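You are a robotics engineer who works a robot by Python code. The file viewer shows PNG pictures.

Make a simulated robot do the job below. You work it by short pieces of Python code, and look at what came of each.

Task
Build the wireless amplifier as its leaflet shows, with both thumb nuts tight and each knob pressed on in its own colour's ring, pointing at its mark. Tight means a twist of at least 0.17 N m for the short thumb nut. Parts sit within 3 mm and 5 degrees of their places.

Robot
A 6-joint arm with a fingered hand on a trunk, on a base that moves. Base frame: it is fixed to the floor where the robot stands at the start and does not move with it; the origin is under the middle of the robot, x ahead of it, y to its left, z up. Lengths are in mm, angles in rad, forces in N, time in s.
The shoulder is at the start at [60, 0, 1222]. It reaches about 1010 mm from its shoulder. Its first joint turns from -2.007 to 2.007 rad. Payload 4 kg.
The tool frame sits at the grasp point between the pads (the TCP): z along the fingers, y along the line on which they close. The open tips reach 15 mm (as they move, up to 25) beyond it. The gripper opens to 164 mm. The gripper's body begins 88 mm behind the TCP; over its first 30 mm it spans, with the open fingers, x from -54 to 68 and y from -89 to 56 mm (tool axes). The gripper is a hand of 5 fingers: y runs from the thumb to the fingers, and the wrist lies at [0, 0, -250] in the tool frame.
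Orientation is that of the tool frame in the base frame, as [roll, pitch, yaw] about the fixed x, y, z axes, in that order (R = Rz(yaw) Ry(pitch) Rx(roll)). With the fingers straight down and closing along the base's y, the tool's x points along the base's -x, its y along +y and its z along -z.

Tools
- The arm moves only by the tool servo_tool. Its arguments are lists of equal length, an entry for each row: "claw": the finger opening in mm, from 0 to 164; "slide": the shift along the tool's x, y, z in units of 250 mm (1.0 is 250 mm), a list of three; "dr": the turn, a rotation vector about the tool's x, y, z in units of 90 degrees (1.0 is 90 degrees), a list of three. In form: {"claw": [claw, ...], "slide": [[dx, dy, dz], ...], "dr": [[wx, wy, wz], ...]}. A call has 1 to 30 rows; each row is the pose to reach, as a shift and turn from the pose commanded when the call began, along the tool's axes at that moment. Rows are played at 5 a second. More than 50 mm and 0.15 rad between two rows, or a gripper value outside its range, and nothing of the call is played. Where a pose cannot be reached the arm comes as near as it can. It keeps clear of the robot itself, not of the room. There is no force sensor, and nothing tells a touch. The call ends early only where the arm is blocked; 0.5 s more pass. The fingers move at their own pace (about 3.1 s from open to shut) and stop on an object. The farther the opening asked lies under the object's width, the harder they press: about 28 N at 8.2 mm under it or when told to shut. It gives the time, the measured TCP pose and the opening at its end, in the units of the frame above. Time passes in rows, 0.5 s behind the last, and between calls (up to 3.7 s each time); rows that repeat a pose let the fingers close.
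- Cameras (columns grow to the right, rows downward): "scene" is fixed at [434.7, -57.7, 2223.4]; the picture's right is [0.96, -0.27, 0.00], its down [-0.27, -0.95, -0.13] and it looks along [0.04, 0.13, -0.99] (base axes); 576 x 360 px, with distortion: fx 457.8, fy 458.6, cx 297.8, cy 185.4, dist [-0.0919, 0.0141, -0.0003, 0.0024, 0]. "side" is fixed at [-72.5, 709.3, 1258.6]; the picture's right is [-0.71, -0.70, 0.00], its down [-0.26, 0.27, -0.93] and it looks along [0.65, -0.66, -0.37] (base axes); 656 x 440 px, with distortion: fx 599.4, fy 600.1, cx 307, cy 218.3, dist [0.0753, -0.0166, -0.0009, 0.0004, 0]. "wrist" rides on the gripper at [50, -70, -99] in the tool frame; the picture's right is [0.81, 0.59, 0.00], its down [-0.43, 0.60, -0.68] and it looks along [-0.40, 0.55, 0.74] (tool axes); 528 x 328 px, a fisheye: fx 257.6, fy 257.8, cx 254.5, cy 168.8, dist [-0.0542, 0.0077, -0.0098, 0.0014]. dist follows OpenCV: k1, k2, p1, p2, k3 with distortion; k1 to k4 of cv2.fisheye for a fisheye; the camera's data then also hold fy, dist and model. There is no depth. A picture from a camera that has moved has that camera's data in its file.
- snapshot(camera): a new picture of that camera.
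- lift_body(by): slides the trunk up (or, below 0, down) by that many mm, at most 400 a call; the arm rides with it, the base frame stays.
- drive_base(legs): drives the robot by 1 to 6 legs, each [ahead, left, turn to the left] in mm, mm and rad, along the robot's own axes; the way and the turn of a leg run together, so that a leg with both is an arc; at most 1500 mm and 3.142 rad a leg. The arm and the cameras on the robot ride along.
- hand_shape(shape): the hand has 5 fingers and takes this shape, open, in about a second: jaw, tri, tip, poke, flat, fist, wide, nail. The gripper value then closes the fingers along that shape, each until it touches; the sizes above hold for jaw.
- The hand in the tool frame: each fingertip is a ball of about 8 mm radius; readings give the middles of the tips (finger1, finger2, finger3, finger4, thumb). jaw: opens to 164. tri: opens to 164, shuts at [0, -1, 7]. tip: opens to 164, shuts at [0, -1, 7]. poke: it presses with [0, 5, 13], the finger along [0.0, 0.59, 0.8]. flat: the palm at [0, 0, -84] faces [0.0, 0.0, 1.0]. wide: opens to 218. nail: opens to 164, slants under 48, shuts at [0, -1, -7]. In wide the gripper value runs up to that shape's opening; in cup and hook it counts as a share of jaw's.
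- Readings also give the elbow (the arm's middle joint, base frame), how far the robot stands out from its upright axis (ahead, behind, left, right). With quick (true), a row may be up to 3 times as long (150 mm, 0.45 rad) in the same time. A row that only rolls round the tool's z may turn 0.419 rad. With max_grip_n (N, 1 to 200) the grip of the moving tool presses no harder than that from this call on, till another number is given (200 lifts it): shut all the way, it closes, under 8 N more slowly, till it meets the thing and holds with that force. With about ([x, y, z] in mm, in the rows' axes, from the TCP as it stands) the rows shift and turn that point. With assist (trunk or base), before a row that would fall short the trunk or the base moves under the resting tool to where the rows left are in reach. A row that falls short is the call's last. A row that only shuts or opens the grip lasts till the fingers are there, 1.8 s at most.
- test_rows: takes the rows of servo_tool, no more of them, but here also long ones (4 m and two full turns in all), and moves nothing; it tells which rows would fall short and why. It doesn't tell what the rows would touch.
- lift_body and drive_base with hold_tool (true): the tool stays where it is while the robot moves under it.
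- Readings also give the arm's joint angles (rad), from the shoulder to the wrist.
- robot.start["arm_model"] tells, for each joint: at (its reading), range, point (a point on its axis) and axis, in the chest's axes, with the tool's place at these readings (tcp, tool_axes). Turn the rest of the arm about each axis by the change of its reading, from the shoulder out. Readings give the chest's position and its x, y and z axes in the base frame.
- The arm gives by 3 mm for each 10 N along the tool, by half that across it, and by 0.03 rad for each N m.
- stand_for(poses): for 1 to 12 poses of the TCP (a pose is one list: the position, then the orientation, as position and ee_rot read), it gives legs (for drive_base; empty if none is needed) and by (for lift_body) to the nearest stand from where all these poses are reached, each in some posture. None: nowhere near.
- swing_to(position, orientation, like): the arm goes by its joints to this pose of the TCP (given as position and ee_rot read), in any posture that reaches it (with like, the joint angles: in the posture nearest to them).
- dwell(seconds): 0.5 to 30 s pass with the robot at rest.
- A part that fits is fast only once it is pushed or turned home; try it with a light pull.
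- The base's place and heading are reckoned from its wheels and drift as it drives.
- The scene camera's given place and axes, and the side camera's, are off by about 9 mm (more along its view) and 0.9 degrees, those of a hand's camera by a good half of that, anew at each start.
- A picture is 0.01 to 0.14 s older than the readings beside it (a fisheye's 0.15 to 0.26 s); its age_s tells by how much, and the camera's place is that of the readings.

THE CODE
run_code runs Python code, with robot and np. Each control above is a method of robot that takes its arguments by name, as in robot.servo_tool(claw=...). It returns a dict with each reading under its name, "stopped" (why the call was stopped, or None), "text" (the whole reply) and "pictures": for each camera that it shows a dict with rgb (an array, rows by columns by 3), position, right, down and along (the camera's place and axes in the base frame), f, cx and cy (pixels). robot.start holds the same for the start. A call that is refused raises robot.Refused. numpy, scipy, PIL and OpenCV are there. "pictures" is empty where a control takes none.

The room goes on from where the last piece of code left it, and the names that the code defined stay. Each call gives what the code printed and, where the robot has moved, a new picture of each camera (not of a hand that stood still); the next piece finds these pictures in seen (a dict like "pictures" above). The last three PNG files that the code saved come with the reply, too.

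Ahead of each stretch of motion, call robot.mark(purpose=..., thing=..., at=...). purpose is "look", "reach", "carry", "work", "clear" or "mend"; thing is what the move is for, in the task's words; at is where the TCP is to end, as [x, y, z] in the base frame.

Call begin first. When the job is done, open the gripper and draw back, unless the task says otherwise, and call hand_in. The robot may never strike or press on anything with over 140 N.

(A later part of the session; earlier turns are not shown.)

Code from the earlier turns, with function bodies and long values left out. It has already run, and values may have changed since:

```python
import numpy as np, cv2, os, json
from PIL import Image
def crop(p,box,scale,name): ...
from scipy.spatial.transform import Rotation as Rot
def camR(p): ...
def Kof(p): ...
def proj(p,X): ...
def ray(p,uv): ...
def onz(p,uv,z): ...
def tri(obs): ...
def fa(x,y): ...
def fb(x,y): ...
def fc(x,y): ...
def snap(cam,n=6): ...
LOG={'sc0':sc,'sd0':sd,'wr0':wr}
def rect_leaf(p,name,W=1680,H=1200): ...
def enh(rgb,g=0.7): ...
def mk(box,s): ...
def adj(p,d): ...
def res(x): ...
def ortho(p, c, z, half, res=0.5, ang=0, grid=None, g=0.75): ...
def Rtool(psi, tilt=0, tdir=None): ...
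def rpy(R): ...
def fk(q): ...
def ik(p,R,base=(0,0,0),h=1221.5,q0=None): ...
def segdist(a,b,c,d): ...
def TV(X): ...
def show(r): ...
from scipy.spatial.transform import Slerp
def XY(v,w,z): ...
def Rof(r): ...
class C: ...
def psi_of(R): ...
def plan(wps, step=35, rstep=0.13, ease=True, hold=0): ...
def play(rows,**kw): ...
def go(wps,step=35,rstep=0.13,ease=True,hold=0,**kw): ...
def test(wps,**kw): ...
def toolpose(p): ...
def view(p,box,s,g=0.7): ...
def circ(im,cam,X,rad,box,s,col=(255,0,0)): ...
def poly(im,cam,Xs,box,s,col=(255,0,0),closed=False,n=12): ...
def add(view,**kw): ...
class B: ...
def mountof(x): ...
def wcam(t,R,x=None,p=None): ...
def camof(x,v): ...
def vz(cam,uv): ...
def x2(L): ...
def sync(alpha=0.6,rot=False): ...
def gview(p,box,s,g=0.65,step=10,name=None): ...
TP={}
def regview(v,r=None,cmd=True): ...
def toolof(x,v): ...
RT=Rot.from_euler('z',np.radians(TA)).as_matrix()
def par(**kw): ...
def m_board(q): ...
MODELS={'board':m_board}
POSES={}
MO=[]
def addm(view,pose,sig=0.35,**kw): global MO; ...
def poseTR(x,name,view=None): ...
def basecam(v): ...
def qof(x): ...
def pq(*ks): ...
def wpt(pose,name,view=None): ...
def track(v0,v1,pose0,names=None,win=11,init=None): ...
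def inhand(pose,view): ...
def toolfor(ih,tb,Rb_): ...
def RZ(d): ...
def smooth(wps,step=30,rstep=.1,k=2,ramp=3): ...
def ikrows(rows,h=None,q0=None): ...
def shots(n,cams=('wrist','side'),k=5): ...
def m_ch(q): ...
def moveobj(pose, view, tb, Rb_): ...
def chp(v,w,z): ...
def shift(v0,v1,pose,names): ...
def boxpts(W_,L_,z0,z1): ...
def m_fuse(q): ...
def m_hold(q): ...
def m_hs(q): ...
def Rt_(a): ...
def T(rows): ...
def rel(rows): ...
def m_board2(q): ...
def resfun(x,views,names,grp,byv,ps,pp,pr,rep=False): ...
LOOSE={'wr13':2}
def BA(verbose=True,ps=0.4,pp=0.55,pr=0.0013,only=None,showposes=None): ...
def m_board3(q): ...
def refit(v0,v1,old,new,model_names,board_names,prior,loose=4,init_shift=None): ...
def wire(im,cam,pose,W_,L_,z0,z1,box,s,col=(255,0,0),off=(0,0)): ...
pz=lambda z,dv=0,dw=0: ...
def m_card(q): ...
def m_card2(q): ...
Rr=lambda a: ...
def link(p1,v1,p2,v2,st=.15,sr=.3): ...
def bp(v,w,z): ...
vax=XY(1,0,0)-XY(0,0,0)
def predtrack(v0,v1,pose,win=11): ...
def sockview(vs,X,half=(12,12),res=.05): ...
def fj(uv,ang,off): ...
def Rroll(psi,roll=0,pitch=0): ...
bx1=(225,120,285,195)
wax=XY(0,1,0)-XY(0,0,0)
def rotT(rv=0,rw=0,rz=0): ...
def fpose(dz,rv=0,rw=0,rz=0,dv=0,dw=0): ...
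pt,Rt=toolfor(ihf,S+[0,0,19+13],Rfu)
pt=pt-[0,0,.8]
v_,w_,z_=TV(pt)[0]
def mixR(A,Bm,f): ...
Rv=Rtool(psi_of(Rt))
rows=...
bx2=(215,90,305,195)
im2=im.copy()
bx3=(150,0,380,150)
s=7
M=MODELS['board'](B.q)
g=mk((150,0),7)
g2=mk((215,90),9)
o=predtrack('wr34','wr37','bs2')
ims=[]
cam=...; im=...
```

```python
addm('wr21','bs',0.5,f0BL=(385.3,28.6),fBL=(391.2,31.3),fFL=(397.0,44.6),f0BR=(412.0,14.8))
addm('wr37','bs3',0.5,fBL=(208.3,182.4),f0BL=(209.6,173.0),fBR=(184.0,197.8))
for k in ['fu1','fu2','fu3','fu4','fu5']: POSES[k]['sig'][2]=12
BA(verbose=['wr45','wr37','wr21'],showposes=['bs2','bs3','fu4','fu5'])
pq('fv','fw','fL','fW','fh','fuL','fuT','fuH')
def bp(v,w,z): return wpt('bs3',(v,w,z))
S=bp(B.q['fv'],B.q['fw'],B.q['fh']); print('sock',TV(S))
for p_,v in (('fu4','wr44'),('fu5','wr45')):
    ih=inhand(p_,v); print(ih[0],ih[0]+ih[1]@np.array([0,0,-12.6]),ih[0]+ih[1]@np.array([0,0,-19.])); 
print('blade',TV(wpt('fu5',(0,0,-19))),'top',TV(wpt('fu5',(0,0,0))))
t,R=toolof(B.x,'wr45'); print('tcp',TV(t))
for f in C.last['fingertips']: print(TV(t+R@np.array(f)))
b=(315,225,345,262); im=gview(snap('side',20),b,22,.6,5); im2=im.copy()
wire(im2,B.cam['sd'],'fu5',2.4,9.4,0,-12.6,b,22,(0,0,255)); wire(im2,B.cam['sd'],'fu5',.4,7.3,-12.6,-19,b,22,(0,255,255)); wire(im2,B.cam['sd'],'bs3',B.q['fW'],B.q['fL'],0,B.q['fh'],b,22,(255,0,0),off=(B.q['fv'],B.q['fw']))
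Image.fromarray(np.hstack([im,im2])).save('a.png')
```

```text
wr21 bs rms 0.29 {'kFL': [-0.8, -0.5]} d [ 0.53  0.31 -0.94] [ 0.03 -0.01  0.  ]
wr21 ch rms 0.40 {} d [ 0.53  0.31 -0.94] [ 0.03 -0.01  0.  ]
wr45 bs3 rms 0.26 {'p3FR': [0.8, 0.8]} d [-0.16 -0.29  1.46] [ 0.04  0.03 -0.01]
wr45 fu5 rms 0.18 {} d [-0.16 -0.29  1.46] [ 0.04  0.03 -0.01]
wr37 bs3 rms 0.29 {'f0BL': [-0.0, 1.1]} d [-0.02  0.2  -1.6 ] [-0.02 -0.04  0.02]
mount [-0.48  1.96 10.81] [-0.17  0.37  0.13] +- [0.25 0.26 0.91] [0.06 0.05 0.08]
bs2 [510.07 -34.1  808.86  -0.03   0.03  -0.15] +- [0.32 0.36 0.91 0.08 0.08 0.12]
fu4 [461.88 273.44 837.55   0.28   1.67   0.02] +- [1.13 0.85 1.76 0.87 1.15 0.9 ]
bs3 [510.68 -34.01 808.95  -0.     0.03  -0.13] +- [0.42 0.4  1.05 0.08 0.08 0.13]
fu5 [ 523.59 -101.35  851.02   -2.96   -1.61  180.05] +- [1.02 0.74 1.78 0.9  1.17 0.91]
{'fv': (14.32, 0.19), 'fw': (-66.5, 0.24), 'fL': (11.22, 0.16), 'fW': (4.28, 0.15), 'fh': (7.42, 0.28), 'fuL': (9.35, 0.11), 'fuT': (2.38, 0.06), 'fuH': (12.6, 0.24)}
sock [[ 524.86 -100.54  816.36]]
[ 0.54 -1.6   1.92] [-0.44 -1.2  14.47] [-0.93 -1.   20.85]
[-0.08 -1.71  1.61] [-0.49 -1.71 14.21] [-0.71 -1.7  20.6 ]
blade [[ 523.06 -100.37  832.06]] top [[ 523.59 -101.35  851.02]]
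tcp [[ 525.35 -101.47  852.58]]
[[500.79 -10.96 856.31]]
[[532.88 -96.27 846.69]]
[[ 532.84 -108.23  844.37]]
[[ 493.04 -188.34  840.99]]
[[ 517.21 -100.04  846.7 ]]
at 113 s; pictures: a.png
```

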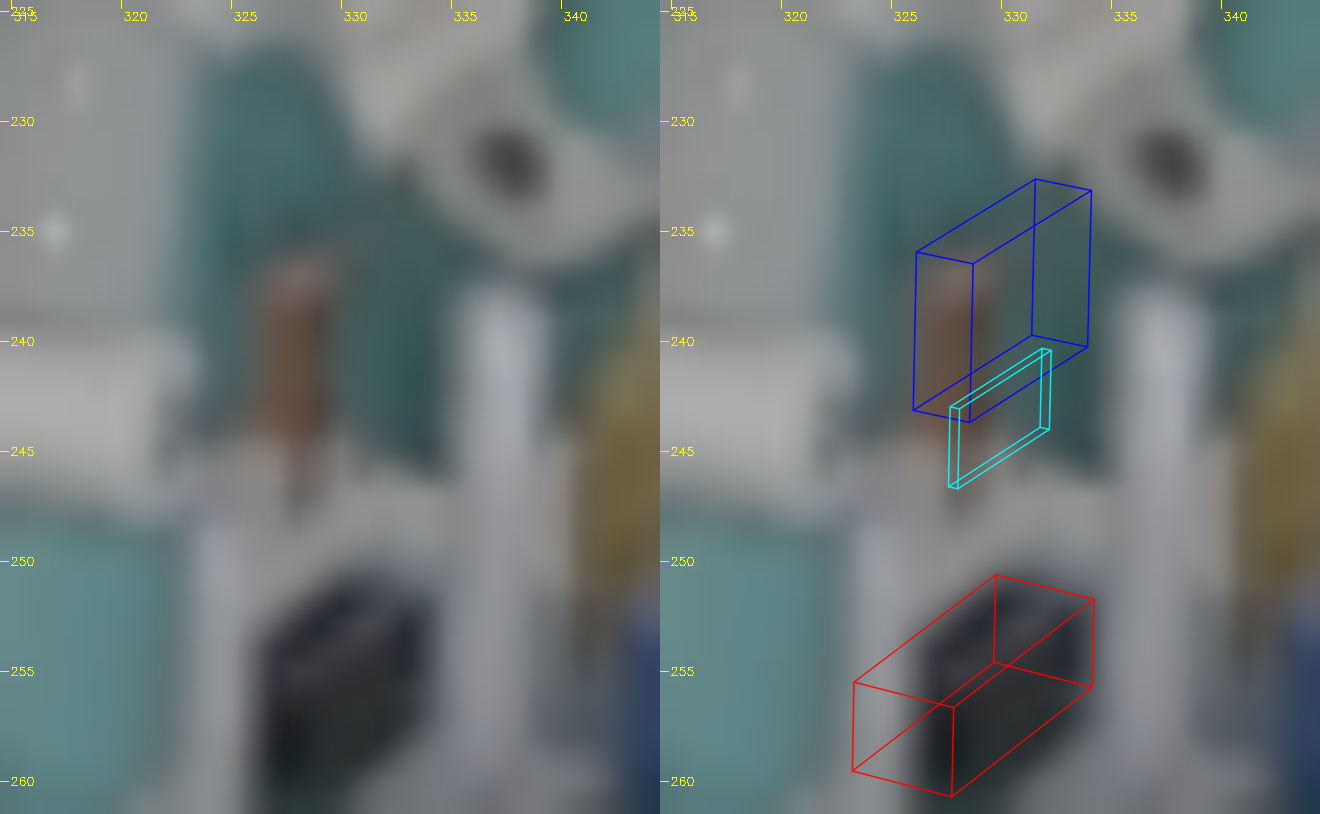

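```python
addm('sd45','fu5',0.4,tFR=(326.2,237.1),tBR=(329.0,237.7),bFR=(326.1,244.6),bBR=(328.9,245.1))
BA(verbose=['wr45','sd45'],showposes=['bs3','fu5'])
S=bp(B.q['fv'],B.q['fw'],B.q['fh']); print('sock',TV(S))
ih=inhand('fu5','wr45'); print(ih[0],ih[0]+ih[1]@np.array([0,0,-12.6]),ih[0]+ih[1]@np.array([0,0,-19.])); 
print('blade',TV(wpt('fu5',(0,0,-19))),'top',TV(wpt('fu5',(0,0,0))))
for d in (12.6,17,18,19): print(d,proj(B.cam['sd'],wpt('fu5',(0,-7.3,-d))))
pn,Rn=moveobj('fu5','wr45',S+[0,0,19+1.5],RT@Rot.from_euler('xyz',[-.7,0,179.9],degrees=True).as_matrix()); print(TV(pn),psi_of(Rn),TV(Rn[:,2]),TV(C.p))
im=gview(LOG['wr45'],bx2,9,.45,10); wire(im,B.cam['wr45'],'fu5',2.38,9.35,0,-12.6,bx2,9,(0,0,255)); wire(im,B.cam['wr45'],'fu5',.4,7.3,-12.6,-19,bx2,9,(0,255,255)); wire(im,B.cam['wr45'],'bs3',B.q['fW'],B.q['fL'],0,B.q['fh'],bx2,9,(255,0,0),off=(B.q['fv'],B.q['fw']))
Image.fromarray(im).save('a.png')
```

```text
wr45 bs3 rms 0.26 {'p3FR': [0.8, 0.8]} d [-0.49 -0.42  0.35] [ 0.04  0.03 -0.02]
wr45 fu5 rms 0.19 {} d [-0.49 -0.42  0.35] [ 0.04  0.03 -0.02]
sd45 fu5 rms 0.18 {} d [  2.48  -2.65 -14.55] [-0.38  0.2  -0.31]
mount [-0.49  1.91 10.83] [-0.18  0.36  0.13] +- [0.24 0.26 0.91] [0.06 0.05 0.08]
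bs3 [510.32 -34.06 807.85  -0.     0.03  -0.13] +- [0.36 0.4  1.   0.08 0.08 0.13]
fu5 [ 523.87 -101.84  848.86   -2.89   -1.68  180.04] +- [0.51 0.59 1.03 0.89 1.11 0.9 ]
sock [[ 524.49 -100.56  815.27]]
[-0.59 -1.04  2.61] [-1.02 -1.04 15.2 ] [-1.24 -1.05 21.6 ]
blade [[ 523.31 -100.89  829.89]] top [[ 523.87 -101.84  848.86]]
12.6 [[327.94 244.17]]
17 [[327.89 246.67]]
18 [[327.88 247.23]]
19 [[327.87 247.8 ]]
[[525.85 -99.75 837.  ]] 11.380052084282902 [[ 0.    0.04 -1.  ]] [[ 525.27 -101.08  850.08]]
at 113 s; pictures: a.png
```

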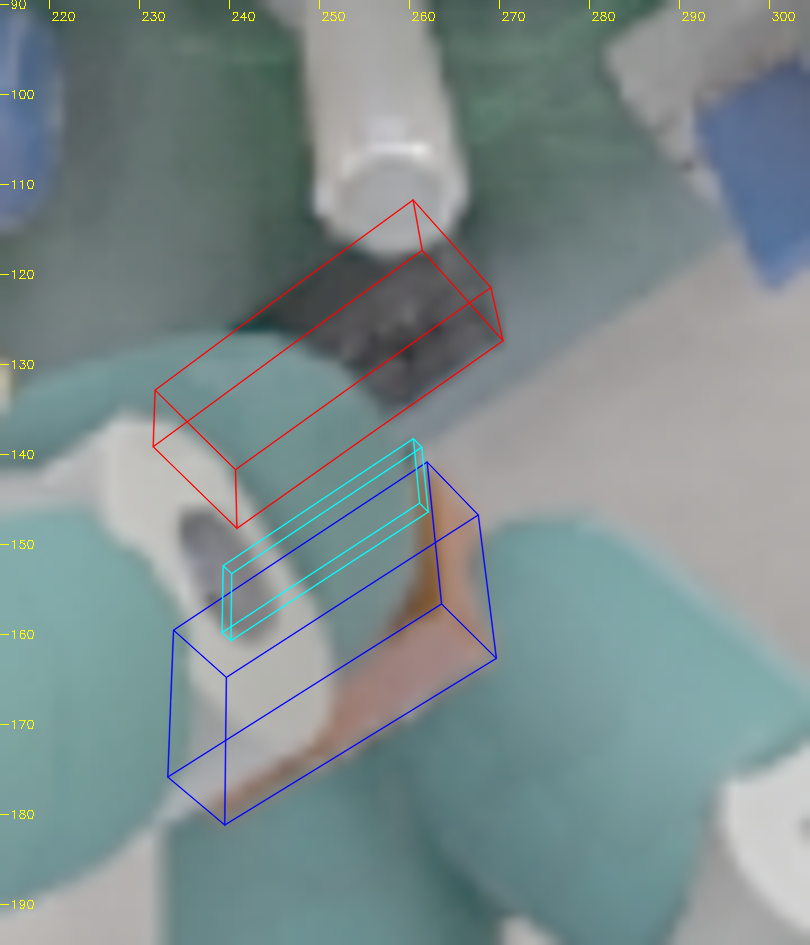

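```python
bt=np.array([-1.6,-.4,22.5]); b0=C.p+C.R@bt
Rn=Rroll(11.4,2.6)
def fp(dz,R=Rn,dv=.65,dw=.75): return (b0+vax*dv+wax*dw+[0,0,dz]-R@bt,R,0)
rows=[fp(-5,mixR(C.R,Rn,.7)),fp(-10),fp(-13)]
robot.mark(purpose='carry',thing='fuse',at=list(rows[-1][0]))
play(rows)
print(C.last['fingertips'])
shots(46,k=10)
o=predtrack('wr45','wr46','bs3'); addm('wr46','bs3',0.5,**o)
o=track('wr45','wr46','fu5'); print(o)
POSES['fu6']=dict(model='fuse',prior=[524,-100,836,0,0,180],sig=[10,10,12,3,5,5]); addm('wr46','fu6',0.5,**o)
link('fu5','wr45','fu6','wr46',.3,1.)
POSES['bs3']['prior'][2]=808.9; POSES['bs3']['sig'][2]=.5
BA(verbose=['wr46'],showposes=['bs3','fu5','fu6'])
S=bp(B.q['fv'],B.q['fw'],B.q['fh']); print('sock',TV(S),'blade',TV(wpt('fu6',(0,0,-19))))
im=gview(LOG['wr46'],bx1,13,.45,5); im2=im.copy(); wire(im2,B.cam['wr46'],'fu6',2.38,9.35,0,-12.6,bx1,13,(0,0,255)); wire(im2,B.cam['wr46'],'fu6',.4,7.3,-12.6,-19,bx1,13,(0,255,255)); wire(im2,B.cam['wr46'],'bs3',B.q['fW'],B.q['fL'],0,B.q['fh'],bx1,13,(255,0,0),off=(B.q['fv'],B.q['fw']))
Image.fromarray(np.hstack([im,im2])).save('a.png')
b=(315,230,345,267); im=gview(snap('side',20),b,22,.6,5); im2=im.copy()
wire(im2,B.cam['sd'],'fu6',2.4,9.4,0,-12.6,b,22,(0,0,255)); wire(im2,B.cam['sd'],'fu6',.4,7.3,-12.6,-19,b,22,(0,255,255)); wire(im2,B.cam['sd'],'bs3',B.q['fW'],B.q['fL'],0,B.q['fh'],b,22,(255,0,0),off=(B.q['fv'],B.q['fw']))
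Image.fromarray(np.hstack([im,im2])).save('b.png')
```

```text
t 113.8 cmd [525.3  -99.59 837.09] psi 11.4 | err [-0.3  -2.    2.51] rot [0.28 0.25 0.08] w 1.5 q [-0.052, 1.103, 0.0, 2.22, -0.291, -0.178, 0.136] chest z 1368.5
[[89.4, -28.2, 4.6], [5.0, 7.5, 6.1], [-7.1, 8.0, 7.4], [-88.8, -28.5, 5.1], [0.6, -8.0, 6.2]]
lost vh 0.51
lost vi 0.44
lost fBL 0.9
lost bBR 0.55
lost bFR 0.75
{'tFR': array([270.2 , 162.73]), 'tBR': array([263.55, 156.62]), 'tFL': array([239.34, 181.4 ])}
wr46 bs3 rms 0.80 {'vf': [0.9, -3.9], 'sh2': [-1.0, 1.2], 'c3': [-0.1, -1.0]} d [ 0.02  0.12 -0.09] [0.02 0.04 0.03]
wr46 fu6 rms 0.17 {} d [ 0.02  0.12 -0.09] [0.02 0.04 0.03]
mount [-0.51  1.97 10.21] [-0.17  0.38  0.13] +- [0.24 0.26 0.56] [0.06 0.05 0.08]
bs3 [510.29 -34.13 808.72  -0.03  -0.01  -0.21] +- [0.32 0.35 0.45 0.08 0.08 0.12]
fu5 [ 523.96 -102.01  849.45   -2.78   -1.7   179.95] +- [0.47 0.52 0.74 0.8  1.05 0.8 ]
fu6 [ 524.33 -100.8   836.36   -0.75   -0.29  179.91] +- [0.53 0.55 0.81 1.02 1.38 0.91]
sock [[ 524.38 -100.61  816.19]] blade [[ 524.24 -100.55  817.36]]
at 114 s; pictures: scene, wrist, side, a.png, b.png
```

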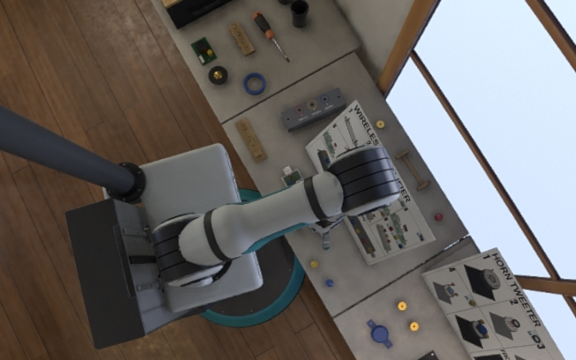

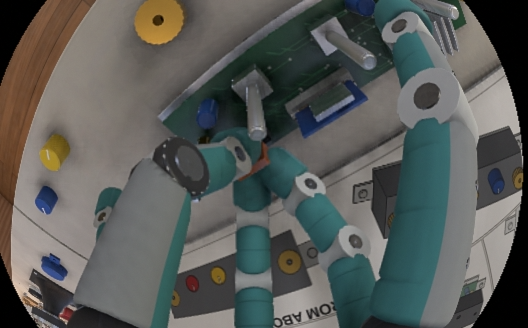

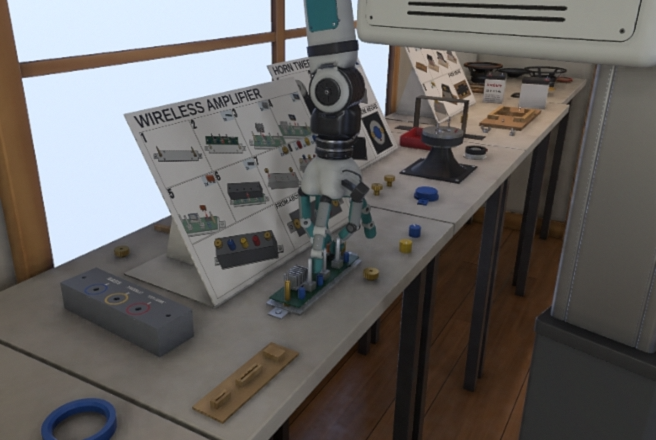

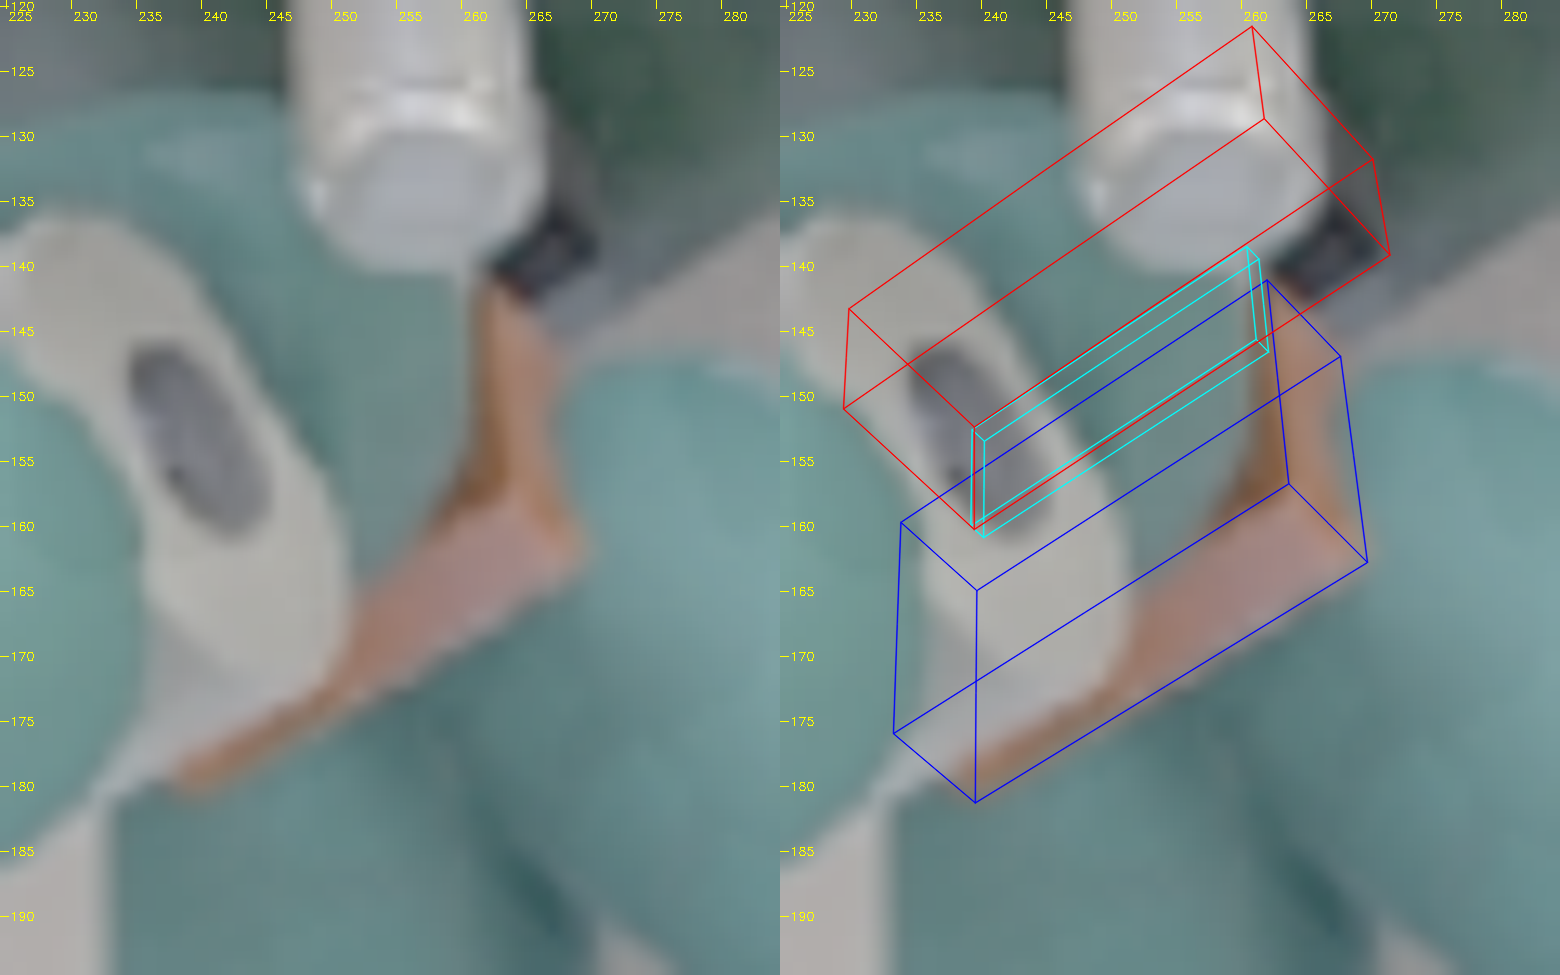

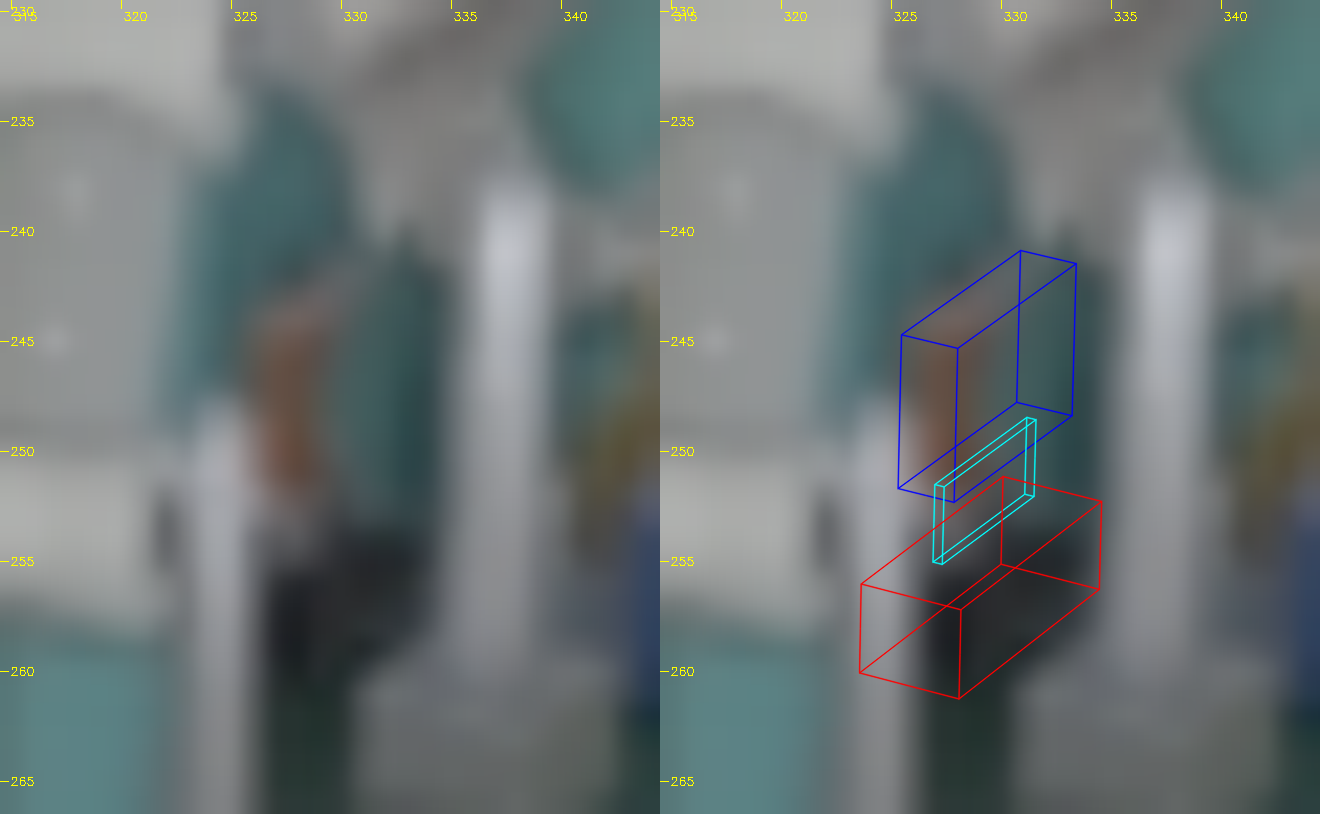

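```python
MO[:]=[m for m in MO if not(m[0]=='wr46' and m[2] in('vf','sh2','c3'))]
p=C.p.copy()
robot.mark(purpose='work',thing='fuse',at=list(p+[0,0,-8]))
play([(p+[0,0,-d],C.R,0) for d in (1.5,3.5,5.5,8)])
print(C.last['fingertips'])
shots(47,k=10)
Image.fromarray(np.hstack([gview(LOG['wr46'],bx1,13,.45,5),gview(LOG['wr47'],bx1,13,.45,5)])).save('a.png')
Image.fromarray(np.hstack([gview(LOG['sd46'],b,22,.6,5),gview(snap('side',20),b,22,.6,5)])).save('b.png')
o=predtrack('wr46','wr47','bs3'); addm('wr47','bs3',0.5,**o); LOOSE['wr47']=3
o=track('wr46','wr47','fu6'); print(o)
BA(verbose=['wr46','wr47'],showposes=['bs3','fu6'])
for v in('wr46','wr47'): print(TV(toolof(B.x,v)[0]))
```

```text
t 114.8 cmd [525.3  -99.59 829.09] psi 11.4 | err [-0.91 -1.96  4.21] rot [0.44 0.19 0.2 ] w 1.5 q [-0.052, 1.121, 0.0, 2.206, -0.284, -0.183, 0.127] chest z 1368.5
[[89.7, -28.6, 5.2], [5.2, 6.5, 6.8], [-6.1, 8.5, 6.9], [-88.8, -28.5, 5.1], [0.6, -8.0, 6.2]]
{'tFR': array([270.34, 163.86]), 'tBR': array([263.65, 157.45]), 'tFL': array([239.16, 181.83])}
wr46 bs3 rms 0.27 {} d [ 0.01  0.13 -0.04] [-0.01  0.01  0.03]
wr46 fu6 rms 0.17 {} d [ 0.01  0.13 -0.04] [-0.01  0.01  0.03]
wr47 bs3 rms 0.38 {'vc': [-0.9, 0.5], 'p2FR': [-0.5, -0.9]} d [0.07 0.29 0.81] [-0.15  0.09  0.09]
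mount [-0.47  1.94 10.15] [-0.17  0.36  0.13] +- [0.24 0.26 0.55] [0.06 0.05 0.08]
bs3 [510.3  -34.14 808.7    0.02   0.    -0.21] +- [0.32 0.34 0.46 0.08 0.08 0.12]
fu6 [ 524.26 -100.72  836.59   -0.72   -0.27  179.93] +- [0.53 0.55 0.82 1.02 1.38 0.91]
[[ 525.18 -100.22  838.63]]
[[ 525.33 -100.2   832.46]]
at 115 s; pictures: scene, wrist, side, a.png, b.png
```

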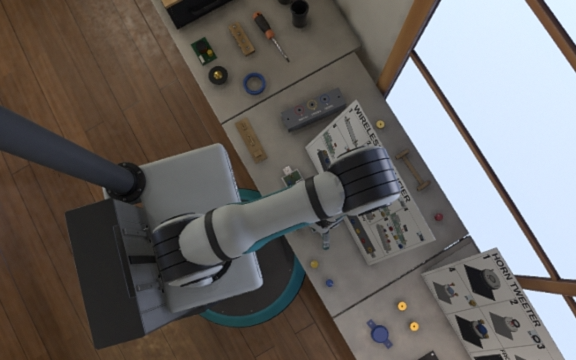

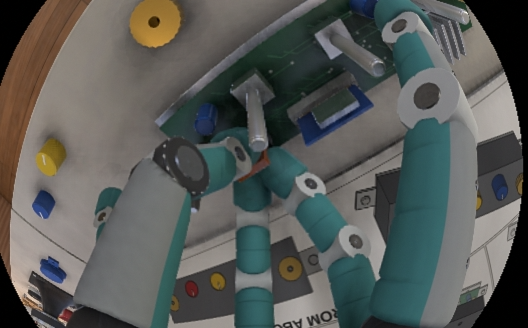

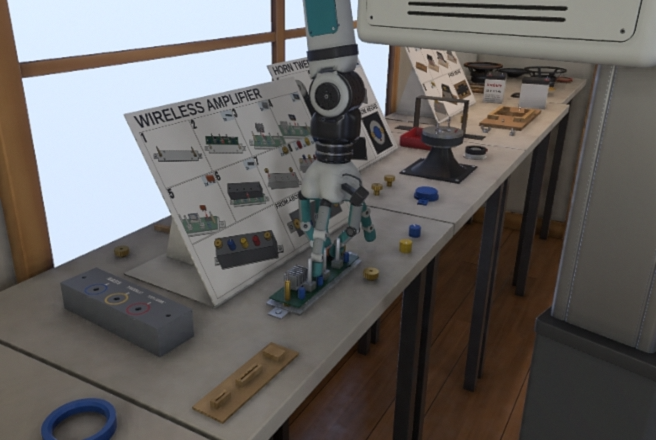

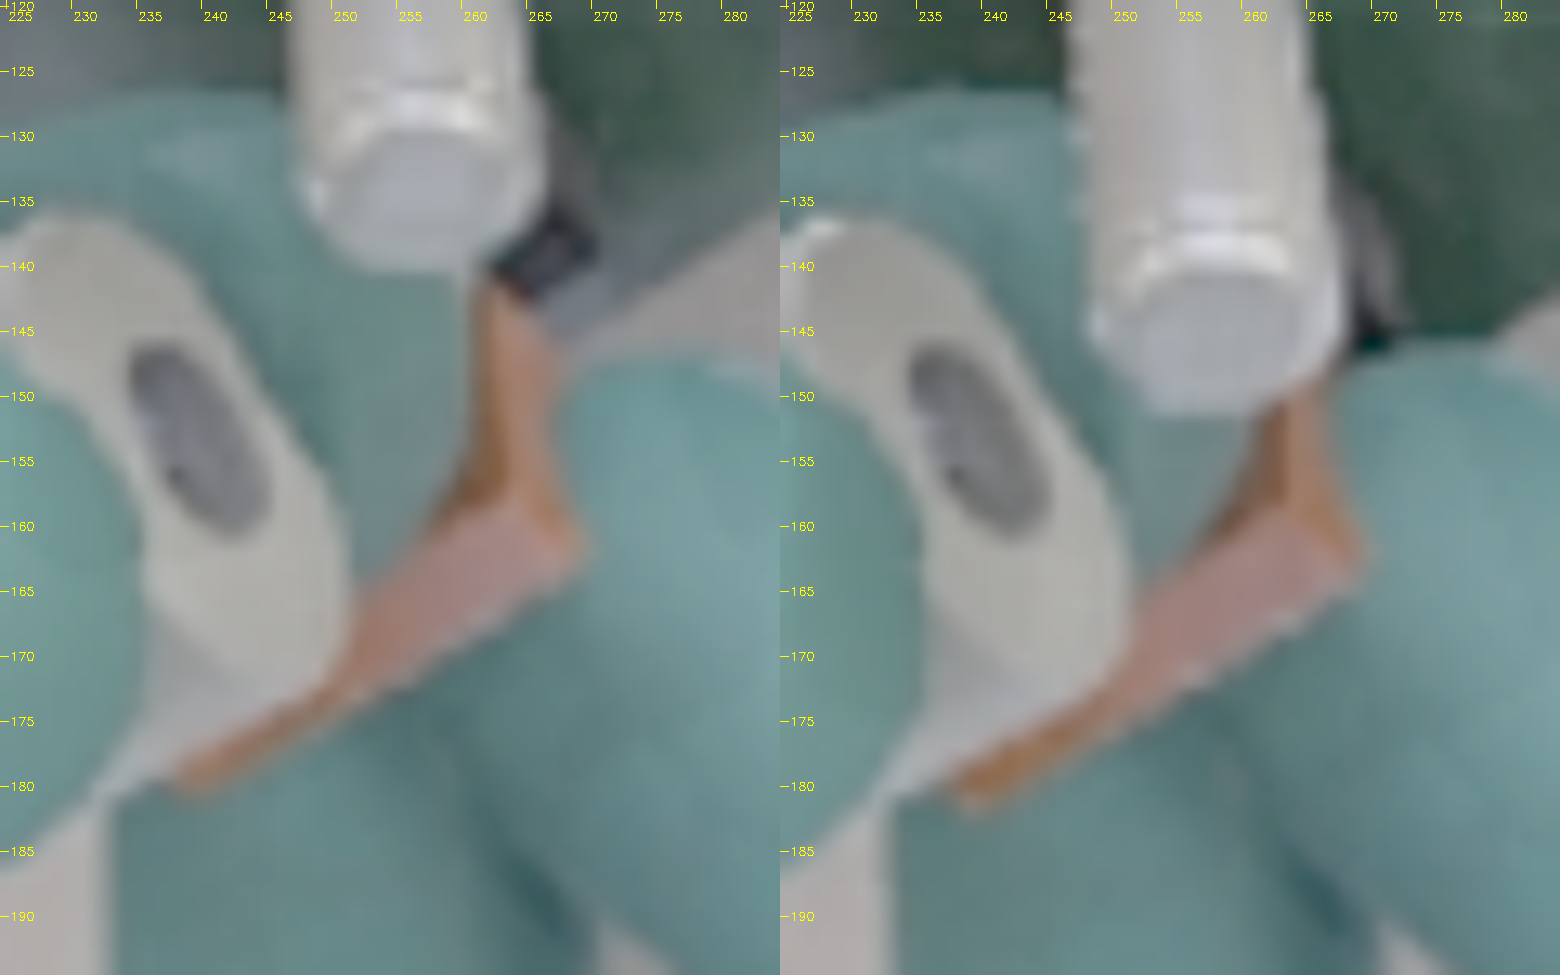

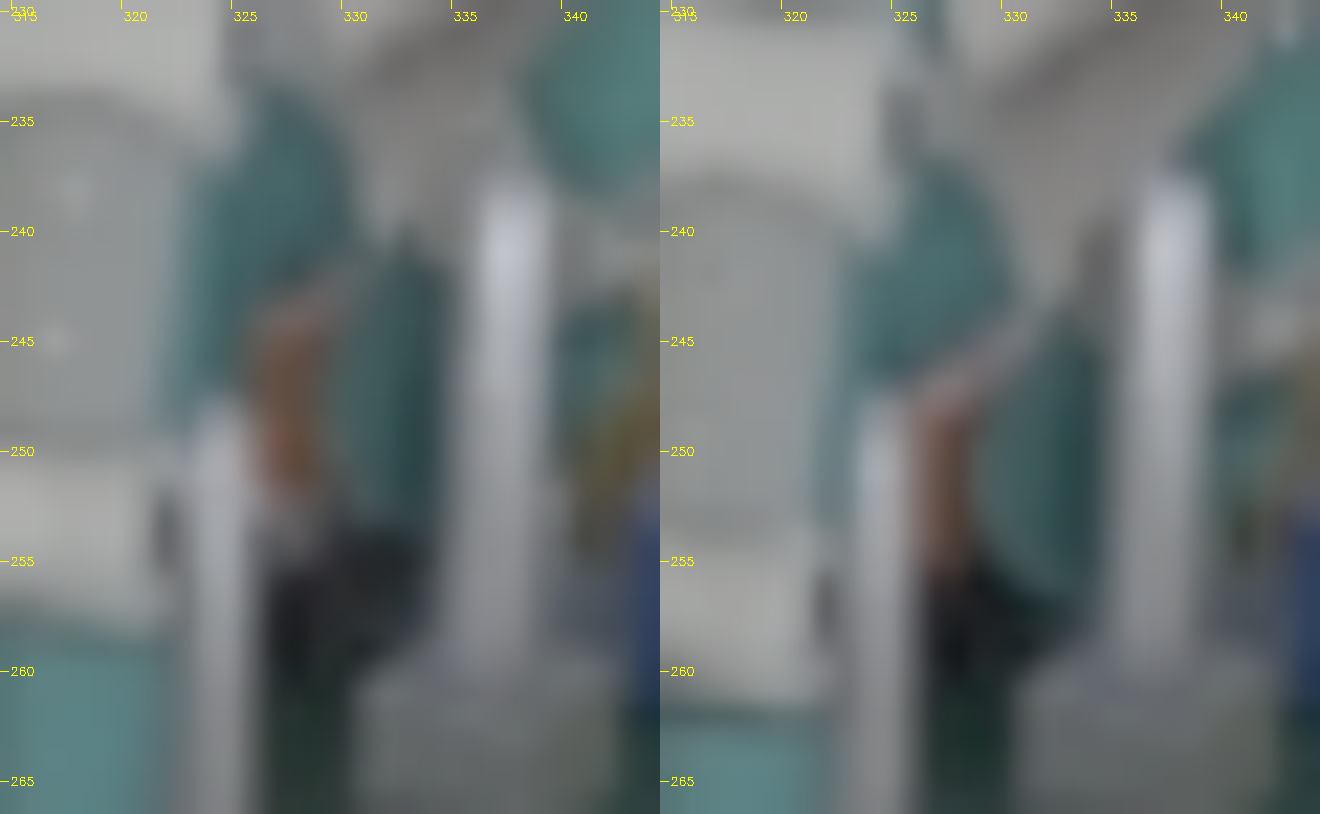

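```python
p=C.p.copy()
robot.mark(purpose='work',thing='fuse',at=list(p+[0,0,-6.5]))
play([(p+[0,0,-d],C.R,0) for d in (0.5,2.5,4.5,6.5)],max_grip_n=26)
print(C.last['fingertips'])
shots(48,k=10)
Image.fromarray(np.hstack([gview(LOG['wr47'],bx1,13,.45,5),gview(LOG['wr48'],bx1,13,.45,5)])).save('a.png')
Image.fromarray(np.hstack([gview(LOG['sd47'],b,22,.6,5),gview(snap('side',20),b,22,.6,5)])).save('b.png')
o=predtrack('wr47','wr48','bs3'); addm('wr48','bs3',0.5,**o); LOOSE['wr48']=3
o=track('wr46','wr48','fu6'); print(o)
BA(verbose=['wr48'],showposes=['bs3','fu6'])
for v in('wr46','wr47','wr48'): print(TV(toolof(B.x,v)[0]))
```

```text
t 115.7 cmd [525.3  -99.59 822.59] psi 11.4 | err [ 0.34 -0.62  8.91] rot [0.61 0.07 0.08] w 2.6 q [-0.051, 1.127, 0.0, 2.201, -0.304, -0.185, 0.145] chest z 1368.9
[[90.1, -29.1, 4.8], [4.6, 7.2, 6.6], [-6.1, 8.5, 6.9], [-88.8, -28.5, 5.1], [0.0, -7.0, 6.1]]
{'tFR': array([271.34, 165.82]), 'tBR': array([264.59, 160.74]), 'tFL': array([239.53, 183.66])}
wr48 bs3 rms 0.38 {'vc': [-0.9, 0.7], 'p2FR': [-0.5, -0.9]} d [ 0.01 -0.59  1.25] [-0.14  0.14  0.05]
mount [-0.46  1.95 10.1 ] [-0.17  0.36  0.12] +- [0.24 0.26 0.55] [0.06 0.05 0.08]
bs3 [510.31 -34.12 808.68   0.03  -0.01  -0.21] +- [0.32 0.34 0.46 0.08 0.08 0.11]
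fu6 [ 524.23 -100.67  836.64   -0.73   -0.27  179.94] +- [0.52 0.54 0.82 1.02 1.38 0.91]
[[ 525.18 -100.2   838.58]]
[[ 525.33 -100.18  832.39]]
[[ 525.44 -100.34  829.6 ]]
at 116 s; pictures: scene, wrist, side, a.png, b.png
```

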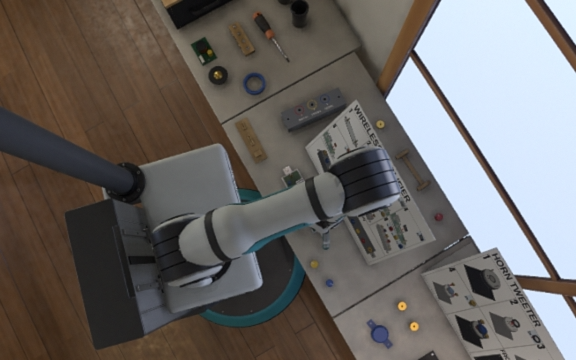

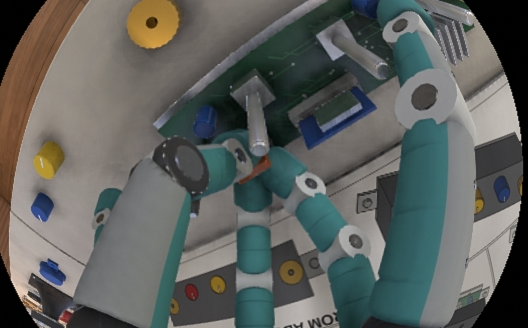

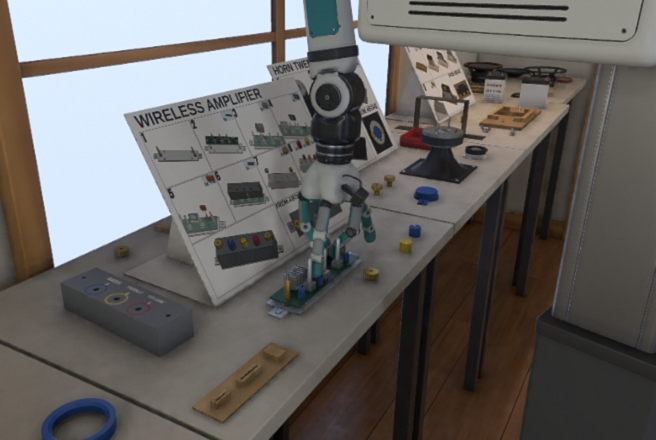

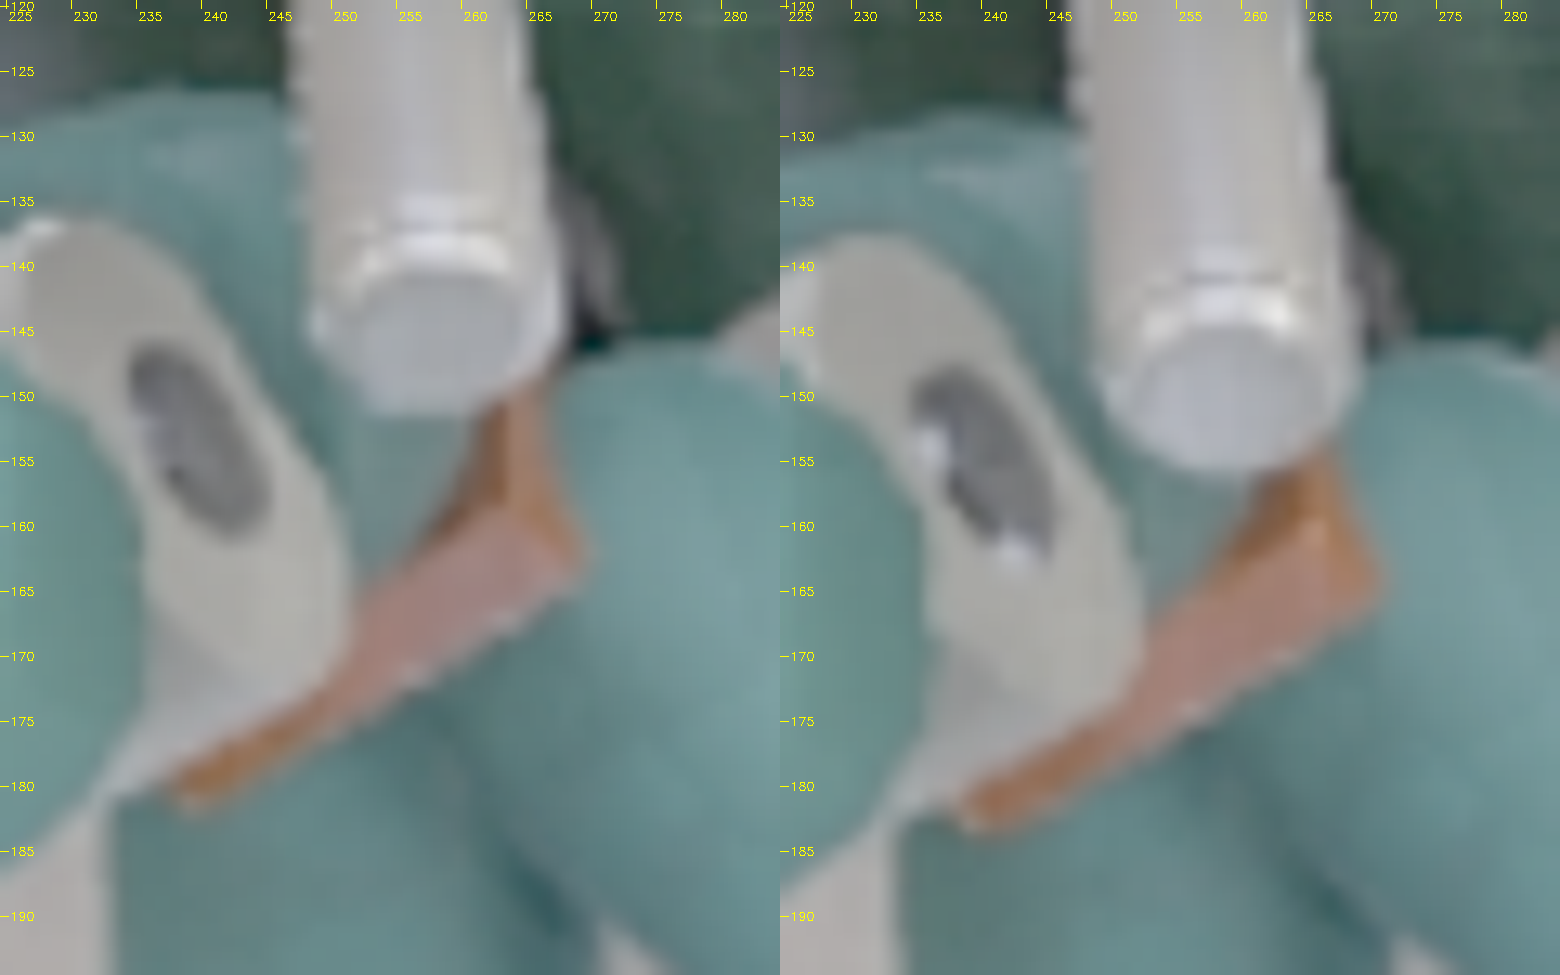

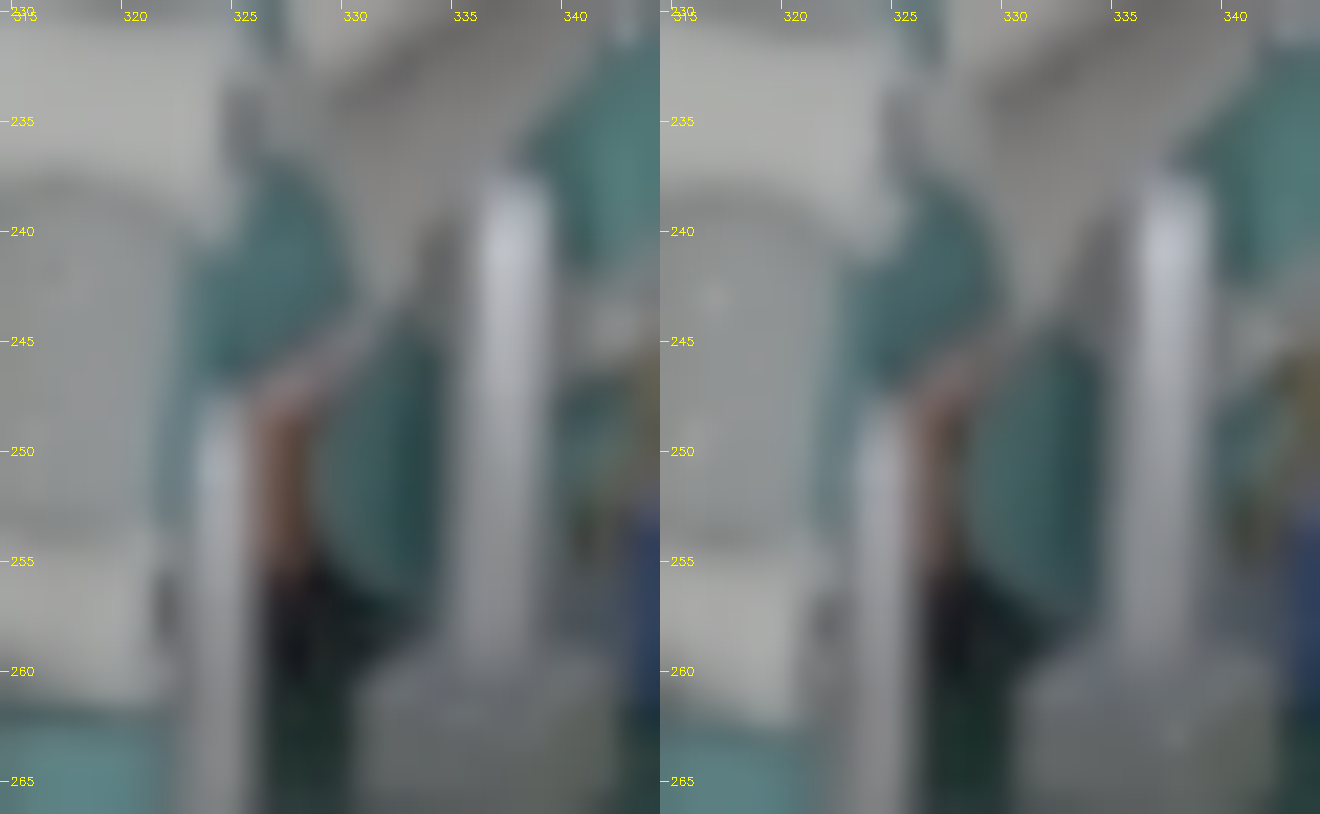

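```python
fo=(B.q['fv'],B.q['fw']); fh=B.q['fh']
ims=[]
for v in('wr47','wr48'):
    im=gview(LOG[v],bx1,13,.45,5)
    wire(im,B.cam[v],'bs3',2.38,9.35,fh,fh+12.6,bx1,13,(0,0,255),off=fo); wire(im,B.cam[v],'bs3',B.q['fW'],B.q['fL'],0,fh,bx1,13,(255,0,0),off=fo); ims.append(im)
Image.fromarray(np.hstack(ims)).save('a.png')
ims=[]
for v in('sd46','sd47','sd48'):
    im=gview(LOG[v],b,16,.6,5)
    wire(im,B.cam['sd'],'bs3',2.38,9.35,fh,fh+12.6,b,16,(0,0,255),off=fo); wire(im,B.cam['sd'],'bs3',B.q['fW'],B.q['fL'],0,fh,b,16,(255,0,0),off=fo)
    for k in('sh2','sh3','p3FL','p3FR','p3BL'):
        q=((proj(B.cam['sd'],wpt('bs3',k))[0]-b[:2]+.5)*16).astype(int); cv2.circle(im,tuple(q),3,(0,255,0),-1)
    ims.append(im)
Image.fromarray(np.hstack(ims)).save('b.png')
for v,uvs in (('wr47',[(270.34,163.86),(263.65,157.45),(239.16,181.83)]),('wr48',[(271.6,165.8),(265.0,159.5),(239.8,183.9)])):
    for uv,(a_,b__) in zip(uvs,[(2.38,9.35),(-2.38,9.35),(2.38,-9.35)]):
        o=B.cam[v]['position']; d=ray(B.cam[v],uv)[0]; P=bp(fo[0]+a_,fo[1]+b__,0); t=((P-o)[:2]@d[:2])/(d[:2]@d[:2]); X=o+t*d; print(v,TV(X-P))
print(fh+12.6)
```

```text
wr47 [[ 0.06  0.11 22.68]]
wr47 [[-0.08 -0.13 22.4 ]]
wr47 [[-0.14 -0.16 22.08]]
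wr48 [[ 0.24  0.44 21.65]]
wr48 [[ 0.15  0.24 21.48]]
wr48 [[ 0.02  0.03 20.92]]
20.050478064716337
at 116 s; pictures: a.png, b.png
```

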